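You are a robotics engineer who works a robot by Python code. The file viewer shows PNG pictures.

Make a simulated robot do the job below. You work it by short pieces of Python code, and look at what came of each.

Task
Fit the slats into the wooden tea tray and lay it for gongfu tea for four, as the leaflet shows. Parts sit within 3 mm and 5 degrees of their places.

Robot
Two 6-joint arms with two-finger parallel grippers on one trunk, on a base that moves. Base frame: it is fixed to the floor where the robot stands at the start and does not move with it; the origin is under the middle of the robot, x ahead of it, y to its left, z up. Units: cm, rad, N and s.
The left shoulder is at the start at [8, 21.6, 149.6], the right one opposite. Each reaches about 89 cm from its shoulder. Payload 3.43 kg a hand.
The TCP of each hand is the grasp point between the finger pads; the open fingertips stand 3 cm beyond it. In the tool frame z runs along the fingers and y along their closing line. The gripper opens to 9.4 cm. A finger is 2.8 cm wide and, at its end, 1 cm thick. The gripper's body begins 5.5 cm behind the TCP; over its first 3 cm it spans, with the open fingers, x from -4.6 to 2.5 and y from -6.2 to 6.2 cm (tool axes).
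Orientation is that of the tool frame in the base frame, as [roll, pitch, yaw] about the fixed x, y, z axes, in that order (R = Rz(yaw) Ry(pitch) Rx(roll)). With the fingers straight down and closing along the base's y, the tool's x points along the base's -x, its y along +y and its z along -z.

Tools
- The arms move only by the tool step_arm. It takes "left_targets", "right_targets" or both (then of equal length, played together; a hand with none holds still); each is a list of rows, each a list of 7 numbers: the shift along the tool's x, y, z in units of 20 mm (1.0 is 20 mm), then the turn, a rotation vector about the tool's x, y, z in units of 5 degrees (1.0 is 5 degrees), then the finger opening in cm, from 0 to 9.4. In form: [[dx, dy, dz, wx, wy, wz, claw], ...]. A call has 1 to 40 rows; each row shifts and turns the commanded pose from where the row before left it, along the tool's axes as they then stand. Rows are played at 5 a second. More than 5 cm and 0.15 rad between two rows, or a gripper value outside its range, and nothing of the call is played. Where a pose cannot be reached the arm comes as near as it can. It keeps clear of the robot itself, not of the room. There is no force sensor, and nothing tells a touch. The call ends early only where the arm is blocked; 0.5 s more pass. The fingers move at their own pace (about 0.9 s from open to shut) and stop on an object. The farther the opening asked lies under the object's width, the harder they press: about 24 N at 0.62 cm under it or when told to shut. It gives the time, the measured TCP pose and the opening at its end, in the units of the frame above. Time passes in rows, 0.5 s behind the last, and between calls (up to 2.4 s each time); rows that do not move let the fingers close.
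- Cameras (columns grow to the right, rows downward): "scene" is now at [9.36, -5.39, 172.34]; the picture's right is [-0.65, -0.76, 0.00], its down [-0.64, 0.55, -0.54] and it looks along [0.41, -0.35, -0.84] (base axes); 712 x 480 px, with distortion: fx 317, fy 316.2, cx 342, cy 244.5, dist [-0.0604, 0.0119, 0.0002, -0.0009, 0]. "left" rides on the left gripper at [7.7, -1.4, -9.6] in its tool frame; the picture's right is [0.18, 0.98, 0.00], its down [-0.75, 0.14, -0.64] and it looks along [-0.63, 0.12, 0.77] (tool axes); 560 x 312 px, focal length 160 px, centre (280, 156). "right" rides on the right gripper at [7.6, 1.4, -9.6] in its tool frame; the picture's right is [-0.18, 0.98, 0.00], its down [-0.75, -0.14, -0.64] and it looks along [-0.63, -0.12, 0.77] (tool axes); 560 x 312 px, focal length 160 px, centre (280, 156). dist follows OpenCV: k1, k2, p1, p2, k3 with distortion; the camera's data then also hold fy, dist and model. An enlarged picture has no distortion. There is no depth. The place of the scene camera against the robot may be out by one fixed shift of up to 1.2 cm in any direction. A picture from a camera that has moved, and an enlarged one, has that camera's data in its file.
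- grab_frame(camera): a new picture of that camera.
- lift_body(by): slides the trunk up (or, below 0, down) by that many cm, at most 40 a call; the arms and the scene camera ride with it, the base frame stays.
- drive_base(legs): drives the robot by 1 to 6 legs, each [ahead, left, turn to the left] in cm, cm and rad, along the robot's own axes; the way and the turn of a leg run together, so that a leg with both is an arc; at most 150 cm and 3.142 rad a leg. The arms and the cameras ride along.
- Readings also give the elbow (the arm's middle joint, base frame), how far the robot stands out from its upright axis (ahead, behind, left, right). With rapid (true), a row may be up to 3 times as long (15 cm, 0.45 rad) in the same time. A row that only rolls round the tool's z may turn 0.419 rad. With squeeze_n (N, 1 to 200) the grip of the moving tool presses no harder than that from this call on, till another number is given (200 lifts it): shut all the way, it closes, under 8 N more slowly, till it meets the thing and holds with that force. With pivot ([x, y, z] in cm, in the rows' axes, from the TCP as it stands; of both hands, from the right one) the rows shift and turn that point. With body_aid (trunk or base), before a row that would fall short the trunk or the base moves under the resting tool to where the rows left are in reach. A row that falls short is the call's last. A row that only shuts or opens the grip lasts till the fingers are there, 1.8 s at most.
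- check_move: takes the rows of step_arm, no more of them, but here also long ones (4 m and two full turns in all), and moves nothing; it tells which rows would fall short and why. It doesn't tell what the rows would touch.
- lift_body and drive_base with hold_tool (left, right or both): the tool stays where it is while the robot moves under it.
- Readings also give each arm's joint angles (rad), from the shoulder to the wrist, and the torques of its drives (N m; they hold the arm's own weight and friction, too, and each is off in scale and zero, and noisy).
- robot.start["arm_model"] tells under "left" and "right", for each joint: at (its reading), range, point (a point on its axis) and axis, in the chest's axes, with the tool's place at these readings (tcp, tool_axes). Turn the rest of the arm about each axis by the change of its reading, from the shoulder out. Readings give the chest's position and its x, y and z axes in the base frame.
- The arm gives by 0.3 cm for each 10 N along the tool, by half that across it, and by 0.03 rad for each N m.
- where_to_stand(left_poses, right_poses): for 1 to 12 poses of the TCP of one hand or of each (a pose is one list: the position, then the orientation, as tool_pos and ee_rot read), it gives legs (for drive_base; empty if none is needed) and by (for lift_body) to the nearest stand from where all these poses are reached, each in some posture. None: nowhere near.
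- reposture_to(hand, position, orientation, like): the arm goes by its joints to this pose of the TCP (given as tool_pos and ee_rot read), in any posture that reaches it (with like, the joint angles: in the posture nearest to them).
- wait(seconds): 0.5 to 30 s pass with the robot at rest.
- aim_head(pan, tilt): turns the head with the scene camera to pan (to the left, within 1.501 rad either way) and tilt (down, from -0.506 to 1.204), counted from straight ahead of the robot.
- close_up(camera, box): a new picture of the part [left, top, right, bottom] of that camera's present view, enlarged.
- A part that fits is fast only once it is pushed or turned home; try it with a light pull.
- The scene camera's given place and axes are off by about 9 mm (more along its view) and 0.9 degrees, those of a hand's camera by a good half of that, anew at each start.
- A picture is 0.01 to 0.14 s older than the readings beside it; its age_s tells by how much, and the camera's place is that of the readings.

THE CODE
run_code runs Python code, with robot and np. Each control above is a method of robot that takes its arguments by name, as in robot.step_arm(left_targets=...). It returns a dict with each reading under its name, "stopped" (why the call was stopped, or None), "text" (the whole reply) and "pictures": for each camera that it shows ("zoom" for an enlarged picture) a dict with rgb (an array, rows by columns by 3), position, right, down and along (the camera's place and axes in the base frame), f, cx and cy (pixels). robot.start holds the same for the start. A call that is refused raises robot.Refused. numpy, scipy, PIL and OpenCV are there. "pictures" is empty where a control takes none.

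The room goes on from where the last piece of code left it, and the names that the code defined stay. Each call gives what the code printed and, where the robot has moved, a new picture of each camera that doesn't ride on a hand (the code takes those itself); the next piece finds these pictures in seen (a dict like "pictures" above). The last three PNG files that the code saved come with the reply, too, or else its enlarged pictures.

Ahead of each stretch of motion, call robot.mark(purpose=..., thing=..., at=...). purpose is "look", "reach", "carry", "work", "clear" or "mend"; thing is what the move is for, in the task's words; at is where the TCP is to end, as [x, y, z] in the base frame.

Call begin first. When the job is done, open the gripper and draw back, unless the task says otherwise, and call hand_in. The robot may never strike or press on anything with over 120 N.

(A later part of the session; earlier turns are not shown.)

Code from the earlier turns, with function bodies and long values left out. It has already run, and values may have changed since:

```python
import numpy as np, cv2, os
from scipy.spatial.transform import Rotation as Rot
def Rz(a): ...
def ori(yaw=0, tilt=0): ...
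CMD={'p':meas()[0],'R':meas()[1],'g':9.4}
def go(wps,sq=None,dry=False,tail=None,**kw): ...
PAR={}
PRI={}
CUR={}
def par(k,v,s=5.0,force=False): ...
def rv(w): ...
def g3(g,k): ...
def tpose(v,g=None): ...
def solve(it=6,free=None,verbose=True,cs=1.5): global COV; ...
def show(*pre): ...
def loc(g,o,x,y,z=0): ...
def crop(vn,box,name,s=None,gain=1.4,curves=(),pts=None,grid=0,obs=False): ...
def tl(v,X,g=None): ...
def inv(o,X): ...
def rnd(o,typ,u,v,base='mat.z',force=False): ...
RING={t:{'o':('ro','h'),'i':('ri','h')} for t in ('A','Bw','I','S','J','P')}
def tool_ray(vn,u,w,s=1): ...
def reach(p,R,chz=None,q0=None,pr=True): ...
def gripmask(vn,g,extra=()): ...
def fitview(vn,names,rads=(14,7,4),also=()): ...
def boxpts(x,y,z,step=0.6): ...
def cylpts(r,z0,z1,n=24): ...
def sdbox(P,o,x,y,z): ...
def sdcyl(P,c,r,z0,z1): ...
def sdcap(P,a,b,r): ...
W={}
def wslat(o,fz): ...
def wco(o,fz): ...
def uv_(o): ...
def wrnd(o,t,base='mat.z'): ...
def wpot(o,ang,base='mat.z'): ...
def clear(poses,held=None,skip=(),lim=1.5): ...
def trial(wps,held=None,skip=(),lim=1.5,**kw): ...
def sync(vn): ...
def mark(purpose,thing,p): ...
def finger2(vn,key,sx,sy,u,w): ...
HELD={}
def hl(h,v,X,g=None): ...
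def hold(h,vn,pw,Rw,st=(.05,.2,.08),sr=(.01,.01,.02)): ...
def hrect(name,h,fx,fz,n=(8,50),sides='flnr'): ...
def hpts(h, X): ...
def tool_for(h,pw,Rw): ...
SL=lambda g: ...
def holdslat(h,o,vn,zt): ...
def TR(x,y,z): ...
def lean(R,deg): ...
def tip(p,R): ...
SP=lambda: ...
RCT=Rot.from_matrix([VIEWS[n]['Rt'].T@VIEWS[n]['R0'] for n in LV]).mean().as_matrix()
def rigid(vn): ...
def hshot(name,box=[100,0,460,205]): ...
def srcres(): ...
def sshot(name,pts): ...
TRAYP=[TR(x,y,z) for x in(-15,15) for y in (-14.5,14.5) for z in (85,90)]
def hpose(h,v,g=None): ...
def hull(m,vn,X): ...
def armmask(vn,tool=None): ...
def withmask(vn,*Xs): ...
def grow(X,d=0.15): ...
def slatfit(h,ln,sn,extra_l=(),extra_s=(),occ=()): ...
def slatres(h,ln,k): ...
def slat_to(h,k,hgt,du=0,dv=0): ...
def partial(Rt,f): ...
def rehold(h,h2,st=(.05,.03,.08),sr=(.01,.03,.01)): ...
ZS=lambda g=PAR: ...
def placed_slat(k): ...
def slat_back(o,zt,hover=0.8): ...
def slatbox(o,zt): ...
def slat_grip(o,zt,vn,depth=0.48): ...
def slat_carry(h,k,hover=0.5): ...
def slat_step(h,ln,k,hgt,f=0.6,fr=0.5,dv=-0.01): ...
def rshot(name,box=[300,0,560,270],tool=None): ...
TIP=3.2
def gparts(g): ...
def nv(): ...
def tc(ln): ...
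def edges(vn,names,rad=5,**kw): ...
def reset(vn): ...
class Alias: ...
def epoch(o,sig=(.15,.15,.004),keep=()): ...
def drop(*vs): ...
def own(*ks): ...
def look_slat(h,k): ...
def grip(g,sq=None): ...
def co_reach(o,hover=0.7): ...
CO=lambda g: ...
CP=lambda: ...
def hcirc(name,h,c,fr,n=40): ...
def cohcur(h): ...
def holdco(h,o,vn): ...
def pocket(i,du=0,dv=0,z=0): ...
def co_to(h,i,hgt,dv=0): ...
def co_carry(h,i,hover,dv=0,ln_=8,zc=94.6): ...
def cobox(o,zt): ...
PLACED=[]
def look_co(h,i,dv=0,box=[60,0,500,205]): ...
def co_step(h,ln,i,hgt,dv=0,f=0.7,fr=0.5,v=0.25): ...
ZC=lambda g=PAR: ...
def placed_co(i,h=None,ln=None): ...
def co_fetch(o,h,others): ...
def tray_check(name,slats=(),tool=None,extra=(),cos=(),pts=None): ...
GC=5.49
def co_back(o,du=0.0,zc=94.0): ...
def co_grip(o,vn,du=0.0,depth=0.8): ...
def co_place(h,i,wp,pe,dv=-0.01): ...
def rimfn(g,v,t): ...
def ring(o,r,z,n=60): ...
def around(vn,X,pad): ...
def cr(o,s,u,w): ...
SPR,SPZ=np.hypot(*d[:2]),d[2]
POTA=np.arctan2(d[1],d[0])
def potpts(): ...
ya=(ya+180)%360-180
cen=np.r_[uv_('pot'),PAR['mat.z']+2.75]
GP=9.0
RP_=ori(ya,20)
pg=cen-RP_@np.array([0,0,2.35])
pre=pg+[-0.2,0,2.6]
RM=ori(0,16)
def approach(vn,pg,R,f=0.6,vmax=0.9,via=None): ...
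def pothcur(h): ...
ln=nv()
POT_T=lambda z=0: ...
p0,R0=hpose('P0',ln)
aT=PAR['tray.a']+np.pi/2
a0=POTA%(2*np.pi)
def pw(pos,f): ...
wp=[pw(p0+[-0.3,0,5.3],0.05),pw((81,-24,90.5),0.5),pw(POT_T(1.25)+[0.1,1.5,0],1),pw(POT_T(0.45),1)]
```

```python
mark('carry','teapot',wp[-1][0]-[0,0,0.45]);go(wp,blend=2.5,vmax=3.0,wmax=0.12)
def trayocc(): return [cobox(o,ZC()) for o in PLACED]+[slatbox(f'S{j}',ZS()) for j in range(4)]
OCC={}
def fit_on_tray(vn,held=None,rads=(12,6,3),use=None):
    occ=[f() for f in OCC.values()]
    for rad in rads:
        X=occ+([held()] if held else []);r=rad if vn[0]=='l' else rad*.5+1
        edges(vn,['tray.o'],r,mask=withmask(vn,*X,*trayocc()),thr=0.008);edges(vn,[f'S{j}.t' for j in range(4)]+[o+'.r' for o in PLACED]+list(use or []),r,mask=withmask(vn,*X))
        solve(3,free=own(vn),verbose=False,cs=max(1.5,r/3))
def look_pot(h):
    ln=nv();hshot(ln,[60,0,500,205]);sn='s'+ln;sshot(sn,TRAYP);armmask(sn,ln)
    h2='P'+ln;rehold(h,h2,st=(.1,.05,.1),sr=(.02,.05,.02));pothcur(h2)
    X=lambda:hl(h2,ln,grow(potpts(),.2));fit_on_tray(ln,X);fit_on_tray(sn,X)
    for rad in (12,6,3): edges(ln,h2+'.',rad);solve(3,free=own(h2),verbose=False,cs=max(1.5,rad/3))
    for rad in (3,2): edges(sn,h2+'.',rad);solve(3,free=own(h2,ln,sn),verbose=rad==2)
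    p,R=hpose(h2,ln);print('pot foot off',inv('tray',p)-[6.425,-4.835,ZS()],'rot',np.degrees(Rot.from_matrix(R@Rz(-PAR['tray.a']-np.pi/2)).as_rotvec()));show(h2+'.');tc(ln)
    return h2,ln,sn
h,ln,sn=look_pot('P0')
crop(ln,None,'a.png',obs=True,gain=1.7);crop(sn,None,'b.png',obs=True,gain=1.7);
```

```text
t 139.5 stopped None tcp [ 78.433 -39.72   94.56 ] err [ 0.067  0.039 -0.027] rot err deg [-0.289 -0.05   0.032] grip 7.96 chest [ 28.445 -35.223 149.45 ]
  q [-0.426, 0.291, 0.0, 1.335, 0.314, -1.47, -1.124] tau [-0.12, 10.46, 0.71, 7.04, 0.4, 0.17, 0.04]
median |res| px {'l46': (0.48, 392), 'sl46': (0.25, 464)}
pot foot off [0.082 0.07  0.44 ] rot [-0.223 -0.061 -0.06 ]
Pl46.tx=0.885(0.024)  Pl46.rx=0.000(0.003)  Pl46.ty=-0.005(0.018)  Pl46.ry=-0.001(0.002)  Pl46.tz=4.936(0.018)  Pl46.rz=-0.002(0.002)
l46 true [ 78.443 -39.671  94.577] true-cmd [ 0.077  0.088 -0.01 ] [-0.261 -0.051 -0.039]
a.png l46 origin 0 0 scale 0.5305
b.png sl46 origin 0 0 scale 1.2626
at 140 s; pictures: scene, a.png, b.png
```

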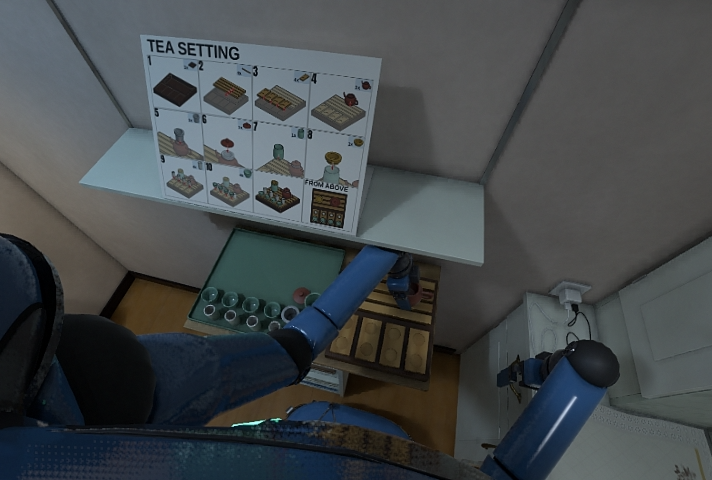

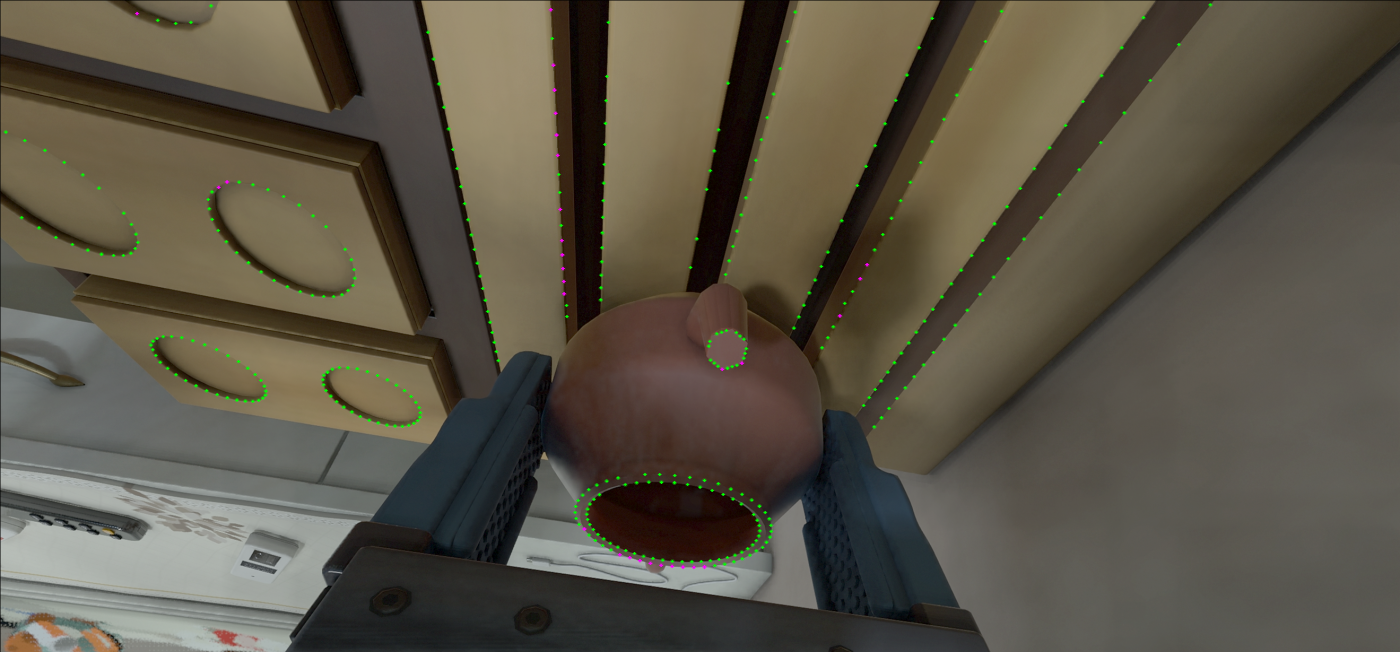

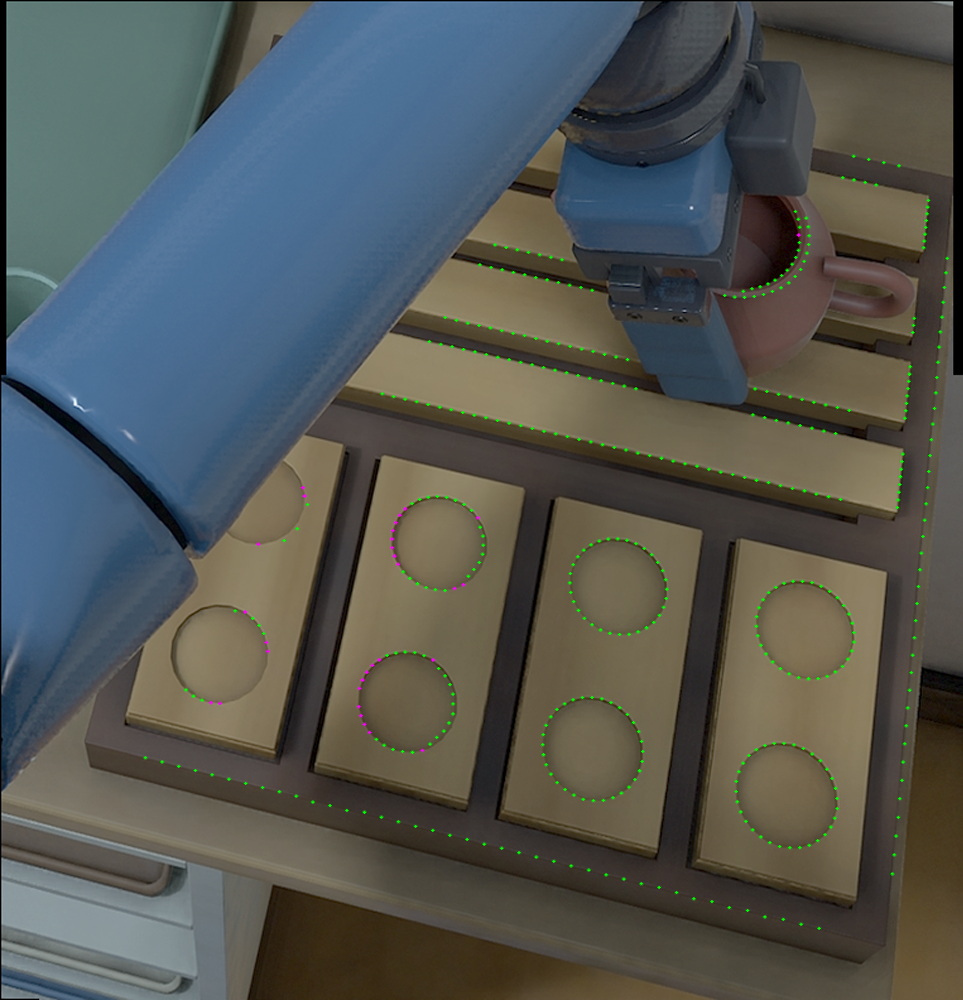

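```python
for i in (1,2):
    for a in 'uva': PRI[f'K{i}.{a}']=(PAR[f'K{i}.{a}'],.2 if a!='a' else .02)
    for rad in (6,3): edges(sn,[f'K{i}.r'],rad);solve(3,free=own(f'K{i}'),verbose=False)
    print('coaster',i,(inv('tray',[PAR[f'K{i}.u'],PAR[f'K{i}.v'],0])-inv('tray',pocket(i)))[:2],round(np.degrees(PAR[f'K{i}.a']-PAR['tray.a']),2))
def set_down(h,ln,tgt,over=0.08,f=0.7,vmax=0.22):
    p,R=hpose(h,ln);d=np.array(tgt)-p;sync(ln);print('move',d)
    p1=CMD['p']+[f*d[0],f*d[1],min(0,d[2]*0.4)];go([(p1,CMD['R']),(CMD['p']+[f*d[0],f*d[1],d[2]-over],CMD['R'])],vmax=vmax,blend=0.1)
set_down(h,ln,POT_T());drop(ln,sn)
h,ln,sn=look_pot(h)
crop(sn,[350,50,760,400],'b.png',obs=True,gain=1.7,s=1.6);
```

```text
coaster 1 [0.011 0.058] -0.05
coaster 2 [-0.035 -0.085] 0.2
move [-0.08  -0.072 -0.44 ]
t 140.3 stopped None tcp [ 78.421 -39.693  94.33 ] err [0.034 0.028 0.274] rot err deg [-0.028  0.001  0.07 ] grip 7.96 chest [ 28.419 -35.19  149.46 ]
  q [-0.428, 0.291, 0.0, 1.323, 0.316, -1.459, -1.127] tau [-0.16, 9.92, 0.86, 6.26, 0.23, 0.17, 0.08]
median |res| px {'l47': (0.46, 392), 'sl47': (0.23, 467)}
pot foot off [0.04  0.023 0.101] rot [-0.102 -0.039 -0.035]
Pl47.tx=0.892(0.024)  Pl47.rx=0.000(0.003)  Pl47.ty=-0.005(0.018)  Pl47.ry=-0.004(0.002)  Pl47.tz=4.933(0.018)  Pl47.rz=-0.001(0.002)
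l47 true [ 78.404 -39.721  94.237] true-cmd [0.016 0.    0.18 ] [-0.066  0.012 -0.004]
b.png sl47 origin 350 50 scale 1.6
at 140 s; pictures: scene, b.png
```

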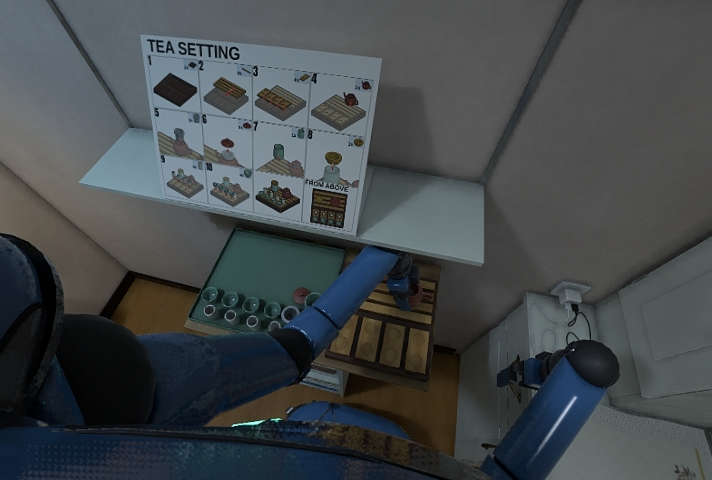

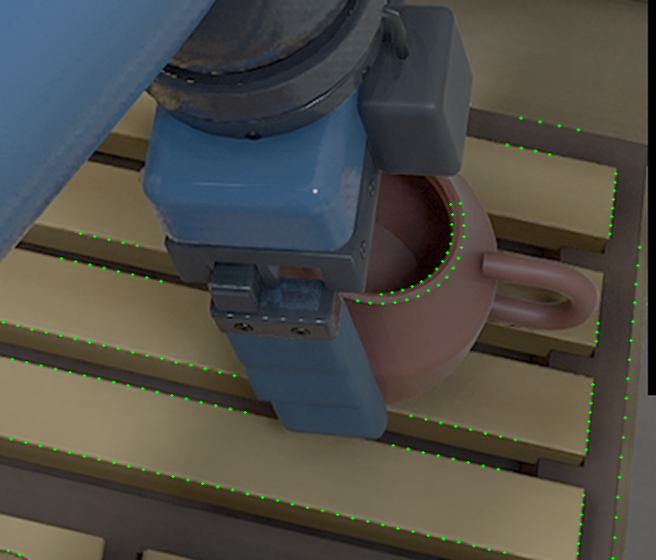

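```python
DZ=0.09
p,R=hpose(h,ln);POTA2=np.arctan2(R[1,0],R[0,0]);par('zp.z',ZS()+DZ,0.03,True)
rnd('pot2','P',p[0],p[1],base='zp.z',force=True);wpot('pot2',POTA2,base='zp.z')
OCC['pot']=lambda:np.r_[uv_('pot2'),PAR['zp.z']]+grow(potpts(),.2)@Rz(POTA2).T
drop(ln,sn);mark('clear','teapot',CMD['p']+[0,8,2])
go([(CMD['p']+[0,0,0.1],CMD['R'])],vmax=0.2,tail=[9.0],sq=24)
crop('l0',[100,0,600,480],'a.png',s=2.2,gain=1.6,curves=[ring('inf',2.54,3.2),ring('inf',2.1,0),ring('lid',0.66,2.25),ring('lid',.66,1.2)])
crop('l43',[1350,450,2160,1150],'b.png',s=1.6,gain=1.7,curves=[ring('inf',2.54,3.2),ring('inf',2.1,0),ring('str',2.89,1.05),ring('str',2.25,0)]);
```

```text
t 141.2 stopped None tcp [ 78.443 -39.694  94.29 ] err [0.056 0.027 0.134] rot err deg [-0.028  0.001  0.07 ] grip 8.94 chest [ 28.441 -35.191 149.45 ]
  q [-0.428, 0.293, 0.0, 1.321, 0.316, -1.457, -1.127] tau [-0.2, 9.57, 0.91, 6.51, 0.24, 0.18, 0.01]
a.png l0 origin 100 0 scale 2.2
b.png l43 origin 1350 450 scale 1.6
at 141 s; pictures: scene, a.png, b.png
```

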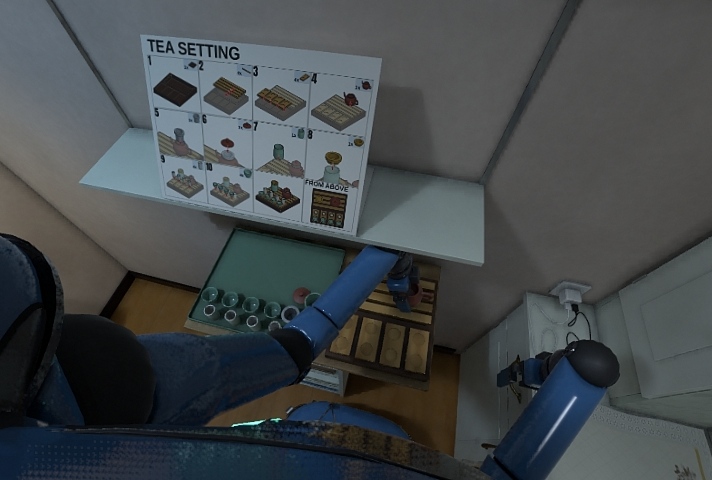

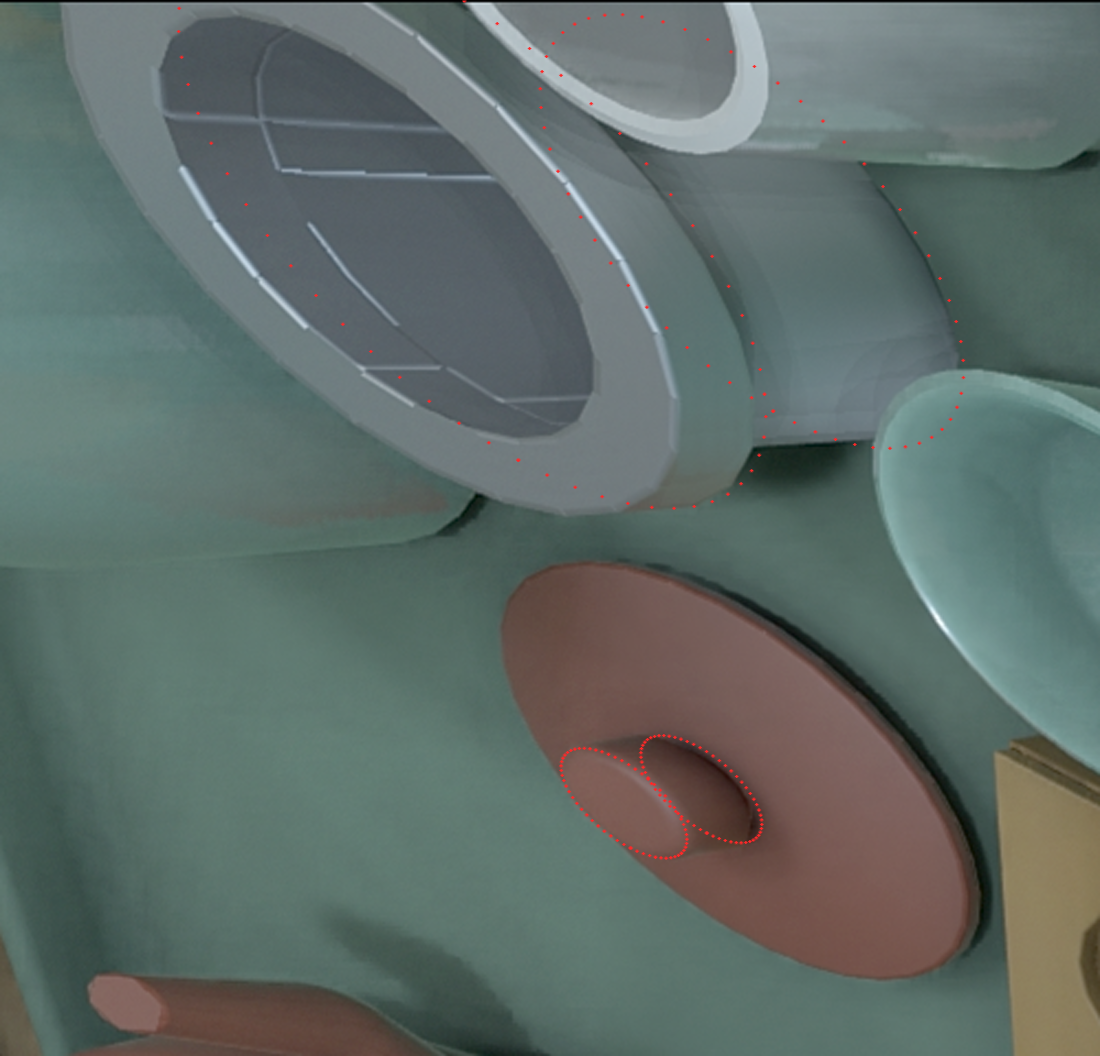

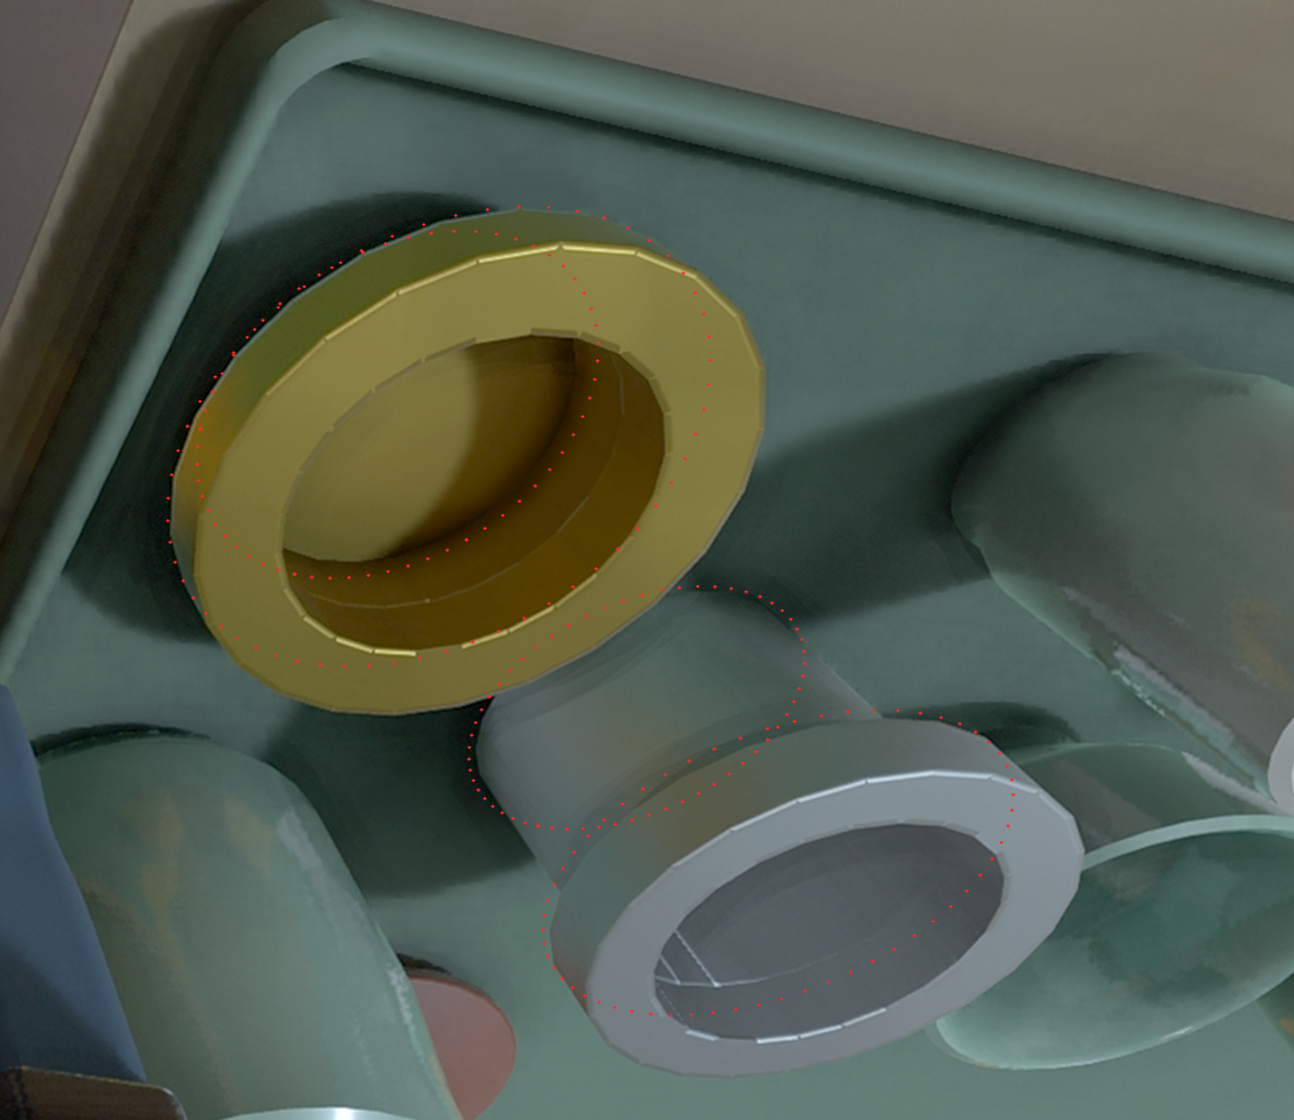

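```python
_gp2=gparts
CAMC=np.array([7.7,-1.4,-9.6])-1.2*RCT[:,2]
def gparts(g):
    d=_gp2(g);d['camera']=np.vstack([CAMC+boxpts((-1.6,1.6),(-1.6,1.6),(-1.6,1.6),.8)@RCT.T,np.linspace(CAMC,[3,-.5,-14],8)]);return d
def corner_pose(c,R,back=0.15):
    """tool pose with the pads' lower corner at height c[2], just on the camera's side of the axis at c"""
    fw=np.r_[R[:2,2],0];fw/=np.linalg.norm(fw);return np.array(c,float)-back*fw-R@np.array([1.4,0,TIP])
def infpts(): return np.vstack([cylpts(2.05,0,3.33),cylpts(2.55,3.33,4.23)])
RI=ori(-32,33);GI=5.9
pgI=corner_pose(np.r_[uv_('inf'),PAR['mat.z']+3.42],RI);pre=pgI+[0,0,1.6]
R1=ori(-88,26);R2=ori(-60,33)
wp=[(CMD['p']+[0,6.5,2.6],R1,9.0),(tip((75,-25,94.6),R2),R2,7.5),(tip((67.5,-14,95.0),RI),RI,GI),(pre+[0,0,1.5],RI,GI),(pre,RI,GI)]
trial(wp,blend=3.5,vmax=3.4,lim=2);clear([(pgI,RI,GI)],lim=2)
hI=(np.r_[uv_('inf'),PAR['mat.z']]+infpts()-pgI)@RI
seat=np.r_[uv_('pot2'),PAR['zp.z']+PAR['P.h']-3.33];d=seat-np.r_[uv_('inf'),PAR['mat.z']]
clear([(pgI+d+[0,0,z],RI,5.0) for z in (4.3,2,0)],hI,lim=4,skip=('pot2',))
```

```text
18 rows; ik err 0.0 q5 min -1.56 q6 -1.24 -0.9 q4 0.51 | {'fingers-S3': (1.78, 0), 'fingers-S0': (1.76, 0), 'fingers-pot2': (0.49, 1), 'forearm-shelf': (1.56, 4), 'wrist-shelf': (1.75, 4), 'fingers-inf': (0.88, 17), 'fingers-jug': (1.59, 17)}
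left hand would fall short: row 15, 16, 17 (row 15: the arm would meet the robot's body; short by 0.9 cm and 0.0 rad; the last pose is in reach with the trunk moved by -20.0 cm; with body_aid the robot looks for a place from which the rows are in reach)
1 rows; ik err 0.0 q5 min -1.23 q6 -1.12 -1.12 q4 0.51 | {'fingers-b4': (0.67, 0), 'fingers-inf': (0.39, 0), 'fingers-str': (1.4, 0), 'fingers-jug': (1.59, 0)}
3 rows; ik err 0.0 q5 min -1.31 q6 0.02 0.02 q4 0.01 | {'body-shelf': (1.13, 0), 'wrist-shelf': (1.12, 0), 'forearm-shelf': (0.93, 0), 'held-tray': (3.33, 2), 'held-S3': (3.08, 2), 'held-S2': (2.5, 2), 'held-S1': (2.5, 2), 'held-S0': (3.2, 2)}
at 141 s; pictures: scene
```

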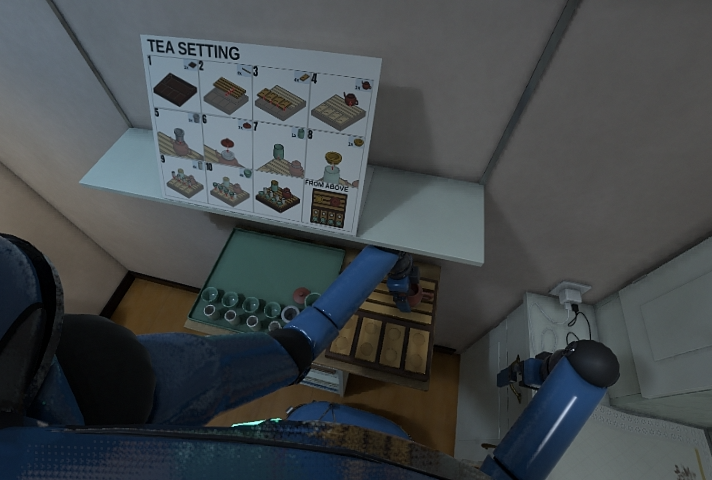

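```python
def chk(p,R):
    d=CMD['R'].T@(p-CMD['p'])/2;w=np.degrees(Rot.from_matrix(CMD['R'].T@R).as_rotvec())/5
    return robot.check_move(left_targets=[[*map(float,d),*map(float,w),5.0]])['text'][:150]
for yaw in (-45,-55,-65,-75,-90):
    R=ori(yaw,33);p=corner_pose(np.r_[uv_('inf'),PAR['mat.z']+3.42],R);print(yaw,end=' ');clear([(p,R,GI)],lim=2);print('   ',chk(p,R), '|',chk(p+[0,0,6],R)[:60])
for yaw in (10,0,-10):
    R=ori(yaw,33);p=corner_pose(seat+[0,0,3.42],R);print(yaw,end=' ');clear([(p+[0,0,z],R,5.0) for z in (4.3,2,0)],lim=4);print('   ',chk(p+[0,0,4.3],R))
```

```text
-45 1 rows; ik err 0.0 q5 min -1.39 q6 -1.36 -1.36 q4 0.56 | {'fingers-b4': (1.38, 0), 'fingers-inf': (0.39, 0), 'fingers-str': (1.4, 0)}
    left hand would fall short: row 1 (row 1: the arm would meet the robot's body; short by 0.7 cm and 0.017 rad; the last pose is in reach with the trunk | left hand would fall short: row 1 (row 1: the arm would meet
-55 1 rows; ik err 0.0 q5 min -1.51 q6 -1.51 -1.51 q4 0.57 | {'fingers-a4': (1.87, 0), 'fingers-b4': (1.94, 0), 'fingers-inf': (0.39, 0), 'fingers-str': (1.53, 0)}
    every row is in reach | every row is in reach
-65 1 rows; ik err 0.0 q5 min -1.61 q6 -1.65 -1.65 q4 0.57 | {'fingers-a4': (1.41, 0), 'fingers-inf': (0.39, 0), 'fingers-str': (1.88, 0)}
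    every row is in reach | every row is in reach
-75 1 rows; ik err 0.0 q5 min -1.7 q6 -1.78 -1.78 q4 0.56 | {'fingers-a4': (0.92, 0), 'fingers-inf': (0.39, 0), 'fingers-jug': (1.5, 0)}
    every row is in reach | every row is in reach
-90 1 rows; ik err 0.0 q5 min -1.82 q6 -1.98 -1.98 q4 0.52 | {'fingers-a4': (0.12, 0), 'fingers-inf': (0.39, 0), 'fingers-jug': (0.59, 0)}
    every row is in reach | every row is in reach
10 3 rows; ik err 0.0 q5 min -1.5 q6 0.89 0.95 q4 0.46 | {'body-shelf': (2.51, 0), 'wrist-shelf': (2.95, 0), 'forearm-shelf': (2.76, 0), 'fingers-pot2': (0.09, 2)}
    every row is in reach
0 3 rows; ik err 0.0 q5 min -1.43 q6 0.7 0.75 q4 0.39 | {'body-shelf': (2.58, 0), 'wrist-shelf': (3.08, 0), 'forearm-shelf': (2.89, 0), 'fingers-pot2': (0.09, 2)}
    every row is in reach
-10 3 rows; ik err 0.0 q5 min -1.37 q6 0.5 0.54 q4 0.29 | {'body-shelf': (2.43, 0), 'wrist-shelf': (2.85, 0), 'forearm-shelf': (2.66, 0), 'fingers-pot2': (0.09, 2)}
    every row is in reach
at 141 s; pictures: scene
```

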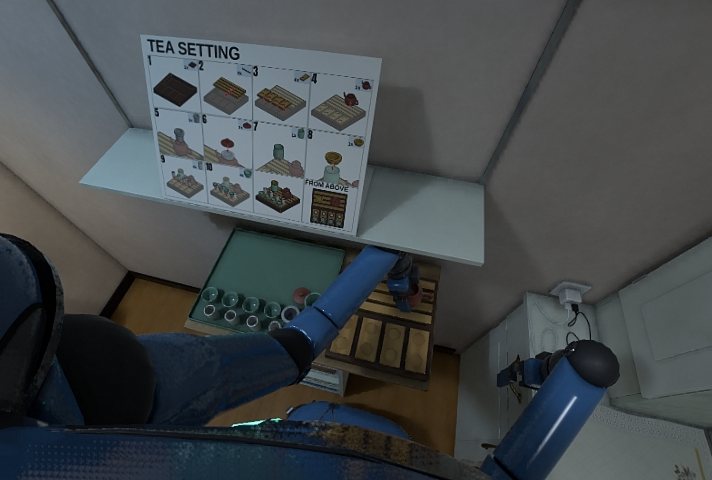

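```python
RI=ori(-63,33);pgI=corner_pose(np.r_[uv_('inf'),PAR['mat.z']+3.42],RI);pre=pgI+[0,0,1.5]
R1=ori(-88,27);R2=ori(-72,33)
wp=[(CMD['p']+[0,6.5,2.3],R1,9.0),(tip((74.5,-25,94.3),R2),R2,7.5),(tip((67.5,-13.5,95.0),RI),RI,GI),(pre+[0,0,1.5],RI,GI),(pre,RI,GI)]
trial(wp,blend=3.5,vmax=3.4,lim=2)
```

```text
17 rows; ik err 0.0 q5 min -1.68 q6 -1.6 -1.15 q4 0.58 | {'fingers-S3': (1.76, 0), 'fingers-S0': (1.74, 0), 'fingers-pot2': (0.49, 0), 'forearm-shelf': (1.97, 3), 'fingers-inf': (0.79, 16)}
every row is in reach
at 141 s; pictures: scene
```

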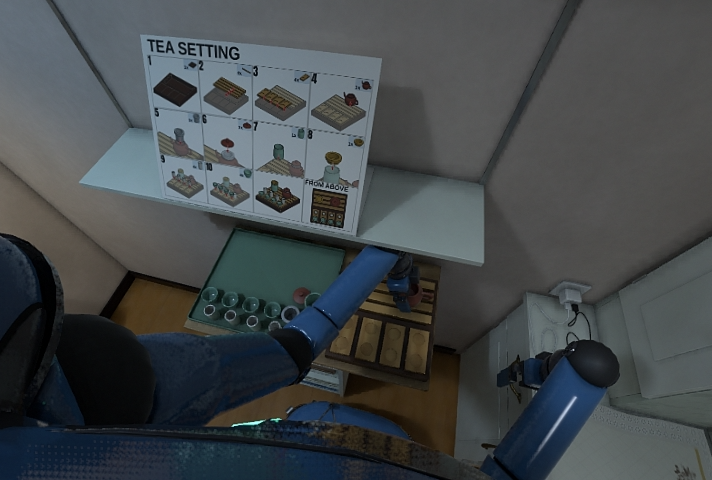

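```python
mark('reach','infuser',pgI);go(wp,blend=3.5,vmax=3.4)
ln=nv();hshot(ln,[60,0,500,205]);fitview(ln,['inf','str','lid','jug.o']);tc(ln)
crop(ln,None,'a.png',obs=True,gain=1.7)
def potcur(o):
    def fn(g,v,t):
        t=np.asarray(t)*2*np.pi*23/24;a=g['P.sa'];X=np.array([SPR,0,SPZ])+g['P.sr']*np.stack([np.cos(t)*np.cos(a),np.sin(t),-np.cos(t)*np.sin(a)],1)
        return loc(g,o,X[:,0],X[:,1],X[:,2]+g['zp.z'])
    CUR[o+'.s']=dict(fn=fn,n=24)
par('pot2.a',POTA2,0.05,True);potcur('pot2')
sshot('st3',TRAYP);armmask('st3',ln);fit_on_tray('st3',rads=(6,3))
for rad in (4,2): edges('st3','pot2.',rad);solve(3,free=own('pot2'),verbose=False)
print('pot',inv('tray',np.r_[uv_('pot2'),0])-[6.425,-4.835,0],np.degrees(PAR['pot2.a']-PAR['tray.a'])-90)
crop('st3',None,'b.png',obs=True,gain=1.7,s=1.1);drop('st3')
```

```text
t 145.0 stopped None tcp [ 64.752 -10.236  93.66 ] err [ 0.082 -0.046  0.046] rot err deg [ 0.149 -0.172 -0.203] grip 5.94 chest [ 28.424 -35.177 149.45 ]
  q [0.524, -0.246, 0.0, 1.855, 0.576, -1.628, -1.597] tau [-0.55, 3.09, 0.7, 5.72, 0.46, -0.05, 0.05]
median |res| px {'l48': (0.43, 266)}
l48 true [ 64.683 -10.208  93.65 ] true-cmd [ 0.014 -0.017  0.035] [ 0.136 -0.231 -0.185]
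a.png l48 origin 0 0 scale 0.5305
pot [0.033 0.033 0.   ] -0.42908251717908286
b.png st3 origin 0 0 scale 1.1
at 145 s; pictures: scene, a.png, b.png
```

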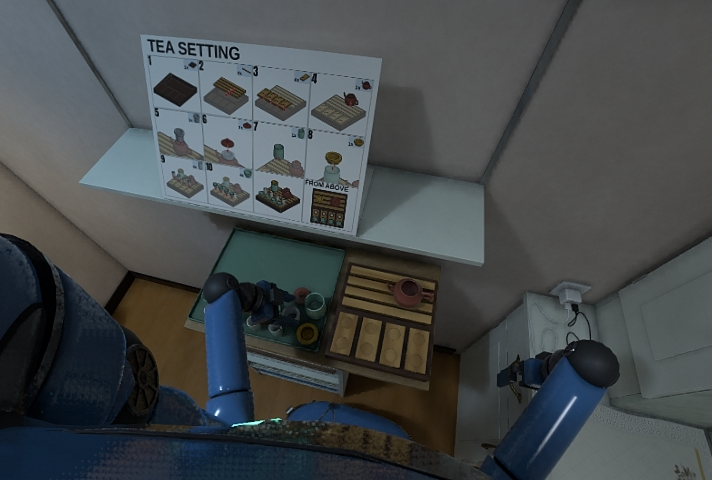

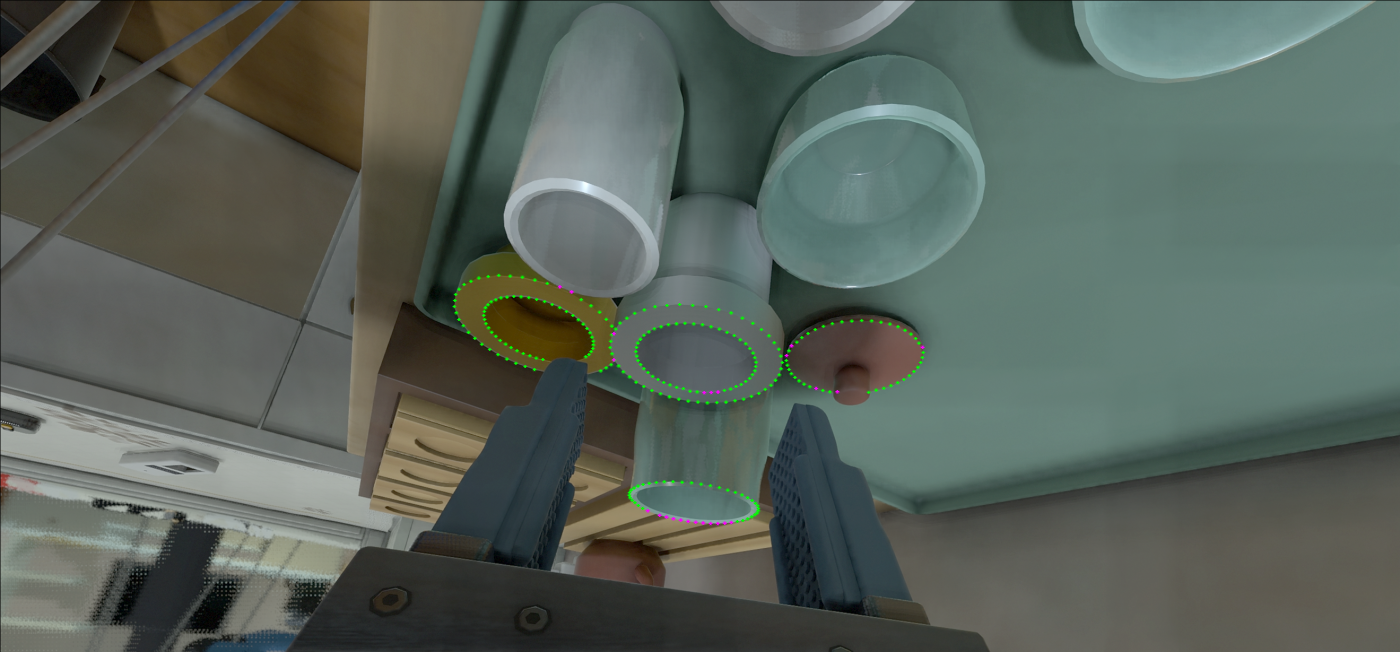

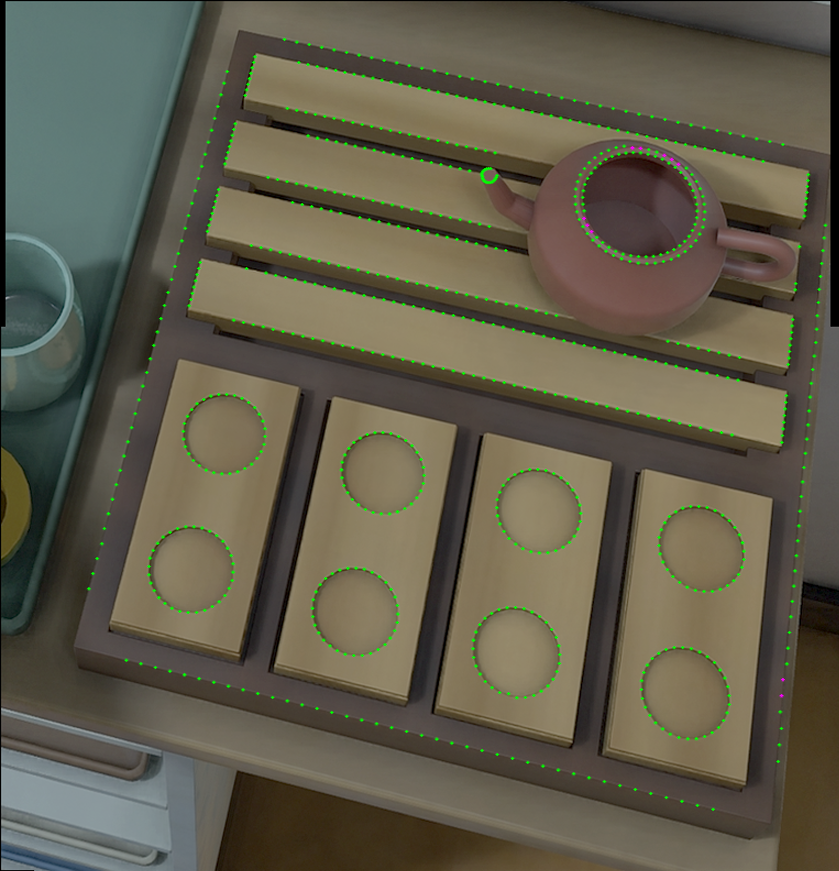

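```python
approach(ln,pgI-[0,0,0.05],RI,vmax=0.6)
grip(4.5,sq=12)
def rhcur(h,t):
    for k,(r,z) in RING[t].items(): hcirc(f'{h}.{k}',h,lambda g,z=z:[0,0,g[f'{t}.{z}']],lambda g,r=r:g[f'{t}.{r}'],48)
def holdrnd(h,o,t,vn,rads=(10,5,3)):
    hold(h,vn,np.r_[uv_(o),PAR['mat.z']],np.eye(3),st=(.12,.15,.12),sr=(.012,.012,.001));rhcur(h,t)
    for rad in rads: edges(vn,h+'.',rad);solve(3,free=own(h),verbose=rad==rads[-1],cs=max(1.5,rad/3))
    p,R=hpose(h,vn);show(h+'.');print('moved',p-np.r_[uv_(o),PAR['mat.z']],'tilt',np.degrees(R[:2,2]));W.pop(o,None)
ln=nv();hshot(ln,[100,0,460,205]);fitview(ln,['a4','b4','lid','str.i']);tc(ln)
holdrnd('I0','inf','I',ln);print('corner over flange bottom',tl(ln,[1.4,0,TIP])[0][2]-PAR['mat.z']-3.33)
crop(ln,None,'a.png',obs=True,gain=1.7);
```

```text
t 146.0 stopped None tcp [ 64.796 -10.359  92.07 ] err [ 0.126 -0.169  0.006] rot err deg [ 0.149 -0.172 -0.203] grip 5.94 chest [ 28.415 -35.181 149.45 ]
  q [0.525, -0.241, 0.0, 1.803, 0.574, -1.59, -1.623] tau [-0.17, 3.23, 1.11, 6.34, 0.54, -0.21, -0.01]
t 146.9 stopped None tcp [ 64.827 -10.356  92.06 ] err [ 0.158 -0.166 -0.004] rot err deg [ 0.084 -0.043  0.105] grip 5.02 chest [ 28.397 -35.189 149.45 ]
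  q [0.524, -0.241, 0.0, 1.803, 0.574, -1.588, -1.616] tau [0.12, 3.47, 0.62, 5.61, 0.53, -0.19, 0.04]
median |res| px {'l49': (0.46, 208)}
l49 true [ 64.703 -10.147  92.117] true-cmd [0.034 0.043 0.052] [ 0.135 -0.012  0.146]
median |res| px {'l49': (0.19, 79)}
I0.tx=3.063(0.040)  I0.rx=0.001(0.004)  I0.ty=0.017(0.019)  I0.ry=-0.005(0.004)  I0.tz=6.158(0.057)  I0.rz=-0.000(0.001)
moved [0.082 0.009 0.034] tilt [-0.306 -0.042]
corner over flange bottom 0.09134661893705065
a.png l49 origin 0 0 scale 0.6484
at 147 s; pictures: scene, a.png
```

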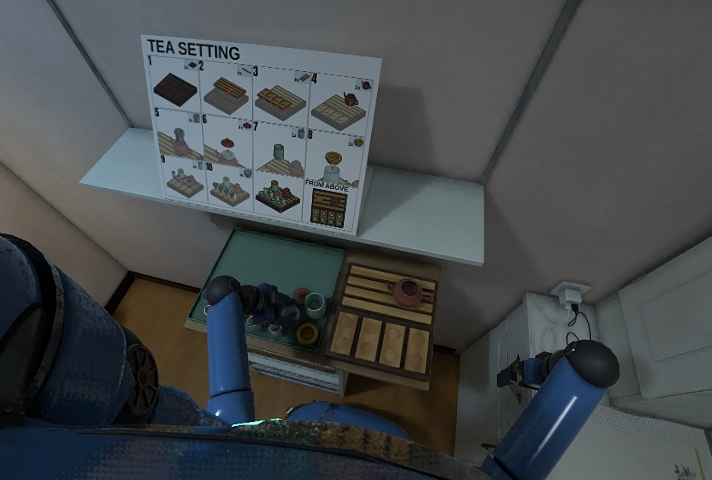

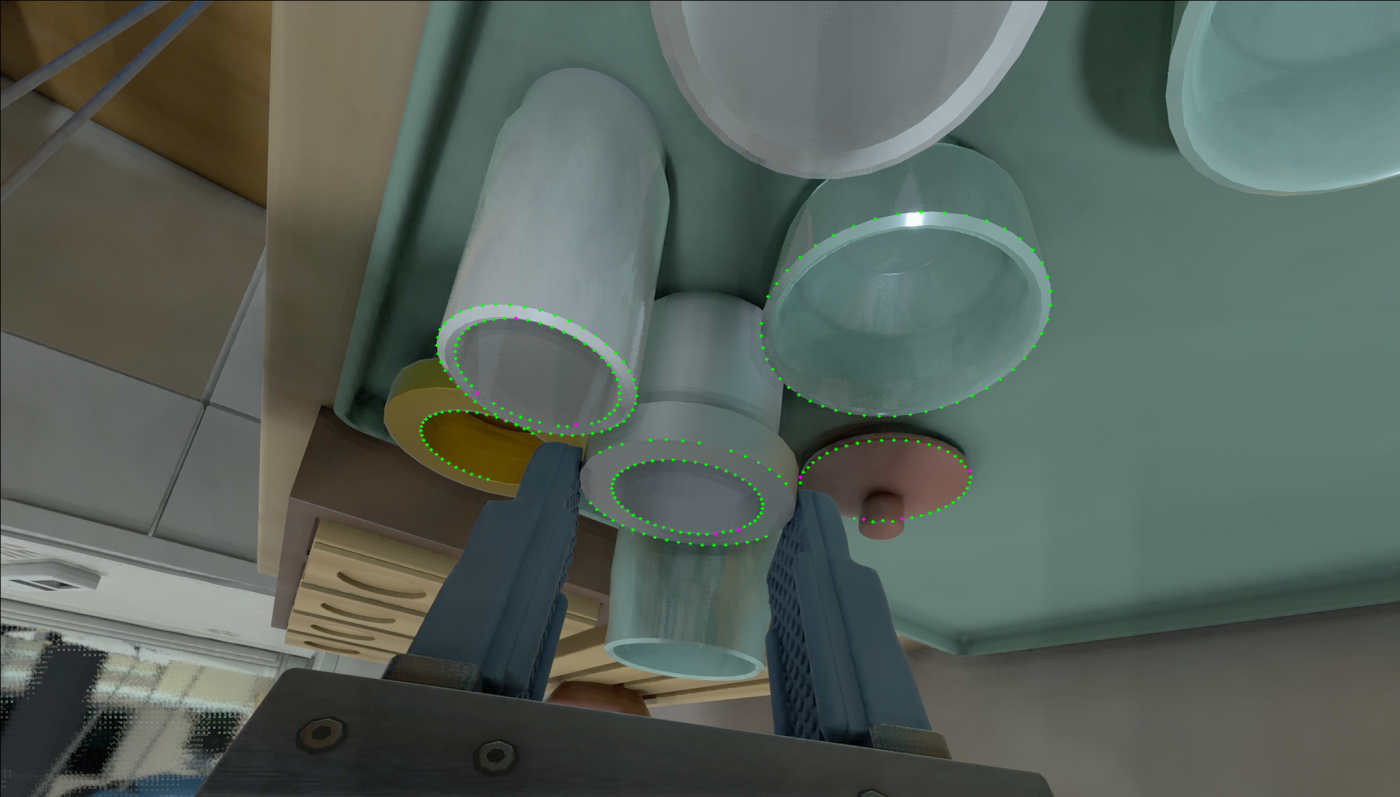

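```python
def yawof(R): return np.degrees(np.arctan2(R[1,2],R[0,2]))
def upright(h,pos,yaw):
    """tool pose that holds the round thing upright at pos, with the hand's heading at yaw"""
    Rh=HELD[h]['R']@rv(g3(PAR,h+'.r'));R=Rh.T;y0=np.degrees(np.arctan2(R[0,1]*-1,R[1,1]))
    R=Rz(np.radians(yaw-y0))@R;return np.array(pos,float)-R@g3(PAR,h+'.t'),R
sync(ln);p0,_=hpose('I0',ln);RIMZ=lambda:PAR['zp.z']+PAR['P.h'];c=np.r_[uv_('pot2'),RIMZ()]
print(upright('I0',p0,-63)[0]-CMD['p'])
wp=[upright('I0',p0+[0,0,7.6],-63),upright('I0',(68.5,-20,95),-46),upright('I0',c+[-2.5,4.5,2.0],-14),upright('I0',c+[0,0,1.3],-8),upright('I0',c+[0,0,0.55],-8)]
trial(wp,hpts('I0',infpts()),blend=3,vmax=3.2,lim=2.5)
```

```text
[0.038 0.006 0.001]
20 rows; ik err 0.0 q5 min -1.75 q6 -1.61 0.54 q4 0.58 | {'held-mat': (0.82, 0), 'fingers-a4': (1.91, 0), 'held-a4': (1.29, 0), 'held-b4': (1.28, 0), 'held-str': (1.63, 0), 'fingers-jug': (2.05, 0), 'held-jug': (1.43, 4), 'held-pot2': (0.55, 19), 'body-shelf': (2.44, 18)}
every row is in reach
at 147 s; pictures: scene
```

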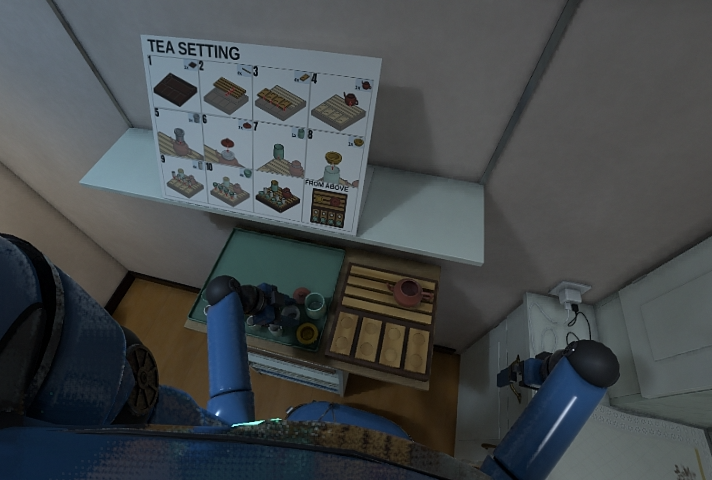

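```python
mark('carry','infuser',wp[-1][0]-[0,0,3.9]);go(wp,blend=3,vmax=3.2)
def look_rnd(h,t,pts,tgt,use=(),scene=True,extra=None,sr=.03,box=[60,0,500,205]):
    ln=nv();hshot(ln,box);h2=h[0]+ln;rehold(h,h2,st=(.1,.04,.1),sr=(sr,sr,.001));rhcur(h2,t)
    if extra: extra(h2)
    X=lambda:hl(h2,ln,grow(pts(),.15));fit_on_tray(ln,X)
    vs=[ln]
    if scene: sn='s'+ln;sshot(sn,TRAYP);armmask(sn,ln);fit_on_tray(sn,X,rads=(6,3));vs.append(sn)
    for rad in (12,6,3): edges(ln,h2+'.',rad);solve(3,free=own(h2),verbose=False,cs=max(1.5,rad/3))
    for rad in (3,2):
        if scene: edges(sn,h2+'.',rad)
        for vn in vs: edges(vn,list(use),rad*(2 if vn==ln else 1),mask=withmask(vn,X()))
        solve(3,free=own(h2,*vs),verbose=rad==2)
    p,R=hpose(h2,ln);print('foot off',p-tgt,'tilt',np.degrees(R[:2,2]));show(h2+'.');tc(ln)
    return h2,ln,vs[-1]
h,ln,sn=look_rnd('I0','I',infpts,c,use=['pot2.o'])
crop(ln,None,'a.png',obs=True,gain=1.7,curves=[hl(h,ln,cylpts(2.03,0,0.001,40))]);crop(sn,None,'b.png',obs=True,gain=1.7,s=1.1);
```

```text
t 151.4 stopped None tcp [ 77.624 -40.509 102.43 ] err [-0.043 -0.046  0.014] rot err deg [-0.008 -0.047 -0.427] grip 5.02 chest [ 28.415 -35.181 149.45 ]
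  q [-0.696, 0.115, 0.0, 1.756, -0.291, -1.375, 0.538] tau [-0.02, 7.71, 0.81, 6.82, -0.37, 0.75, 0.0]
median |res| px {'l50': (0.25, 346), 'sl50': (0.17, 366)}
foot off [-0.241 -0.079  0.562] tilt [0.142 0.063]
Il50.tx=3.084(0.039)  Il50.rx=0.002(0.004)  Il50.ty=0.010(0.018)  Il50.ry=-0.003(0.004)  Il50.tz=6.163(0.055)  Il50.rz=-0.000(0.001)
l50 true [ 77.442 -40.532 102.444] true-cmd [-0.226 -0.07   0.028] [ 0.019 -0.009 -0.546]
a.png l50 origin 0 0 scale 0.5305
b.png sl50 origin 0 0 scale 1.1
at 151 s; pictures: scene, a.png, b.png
```

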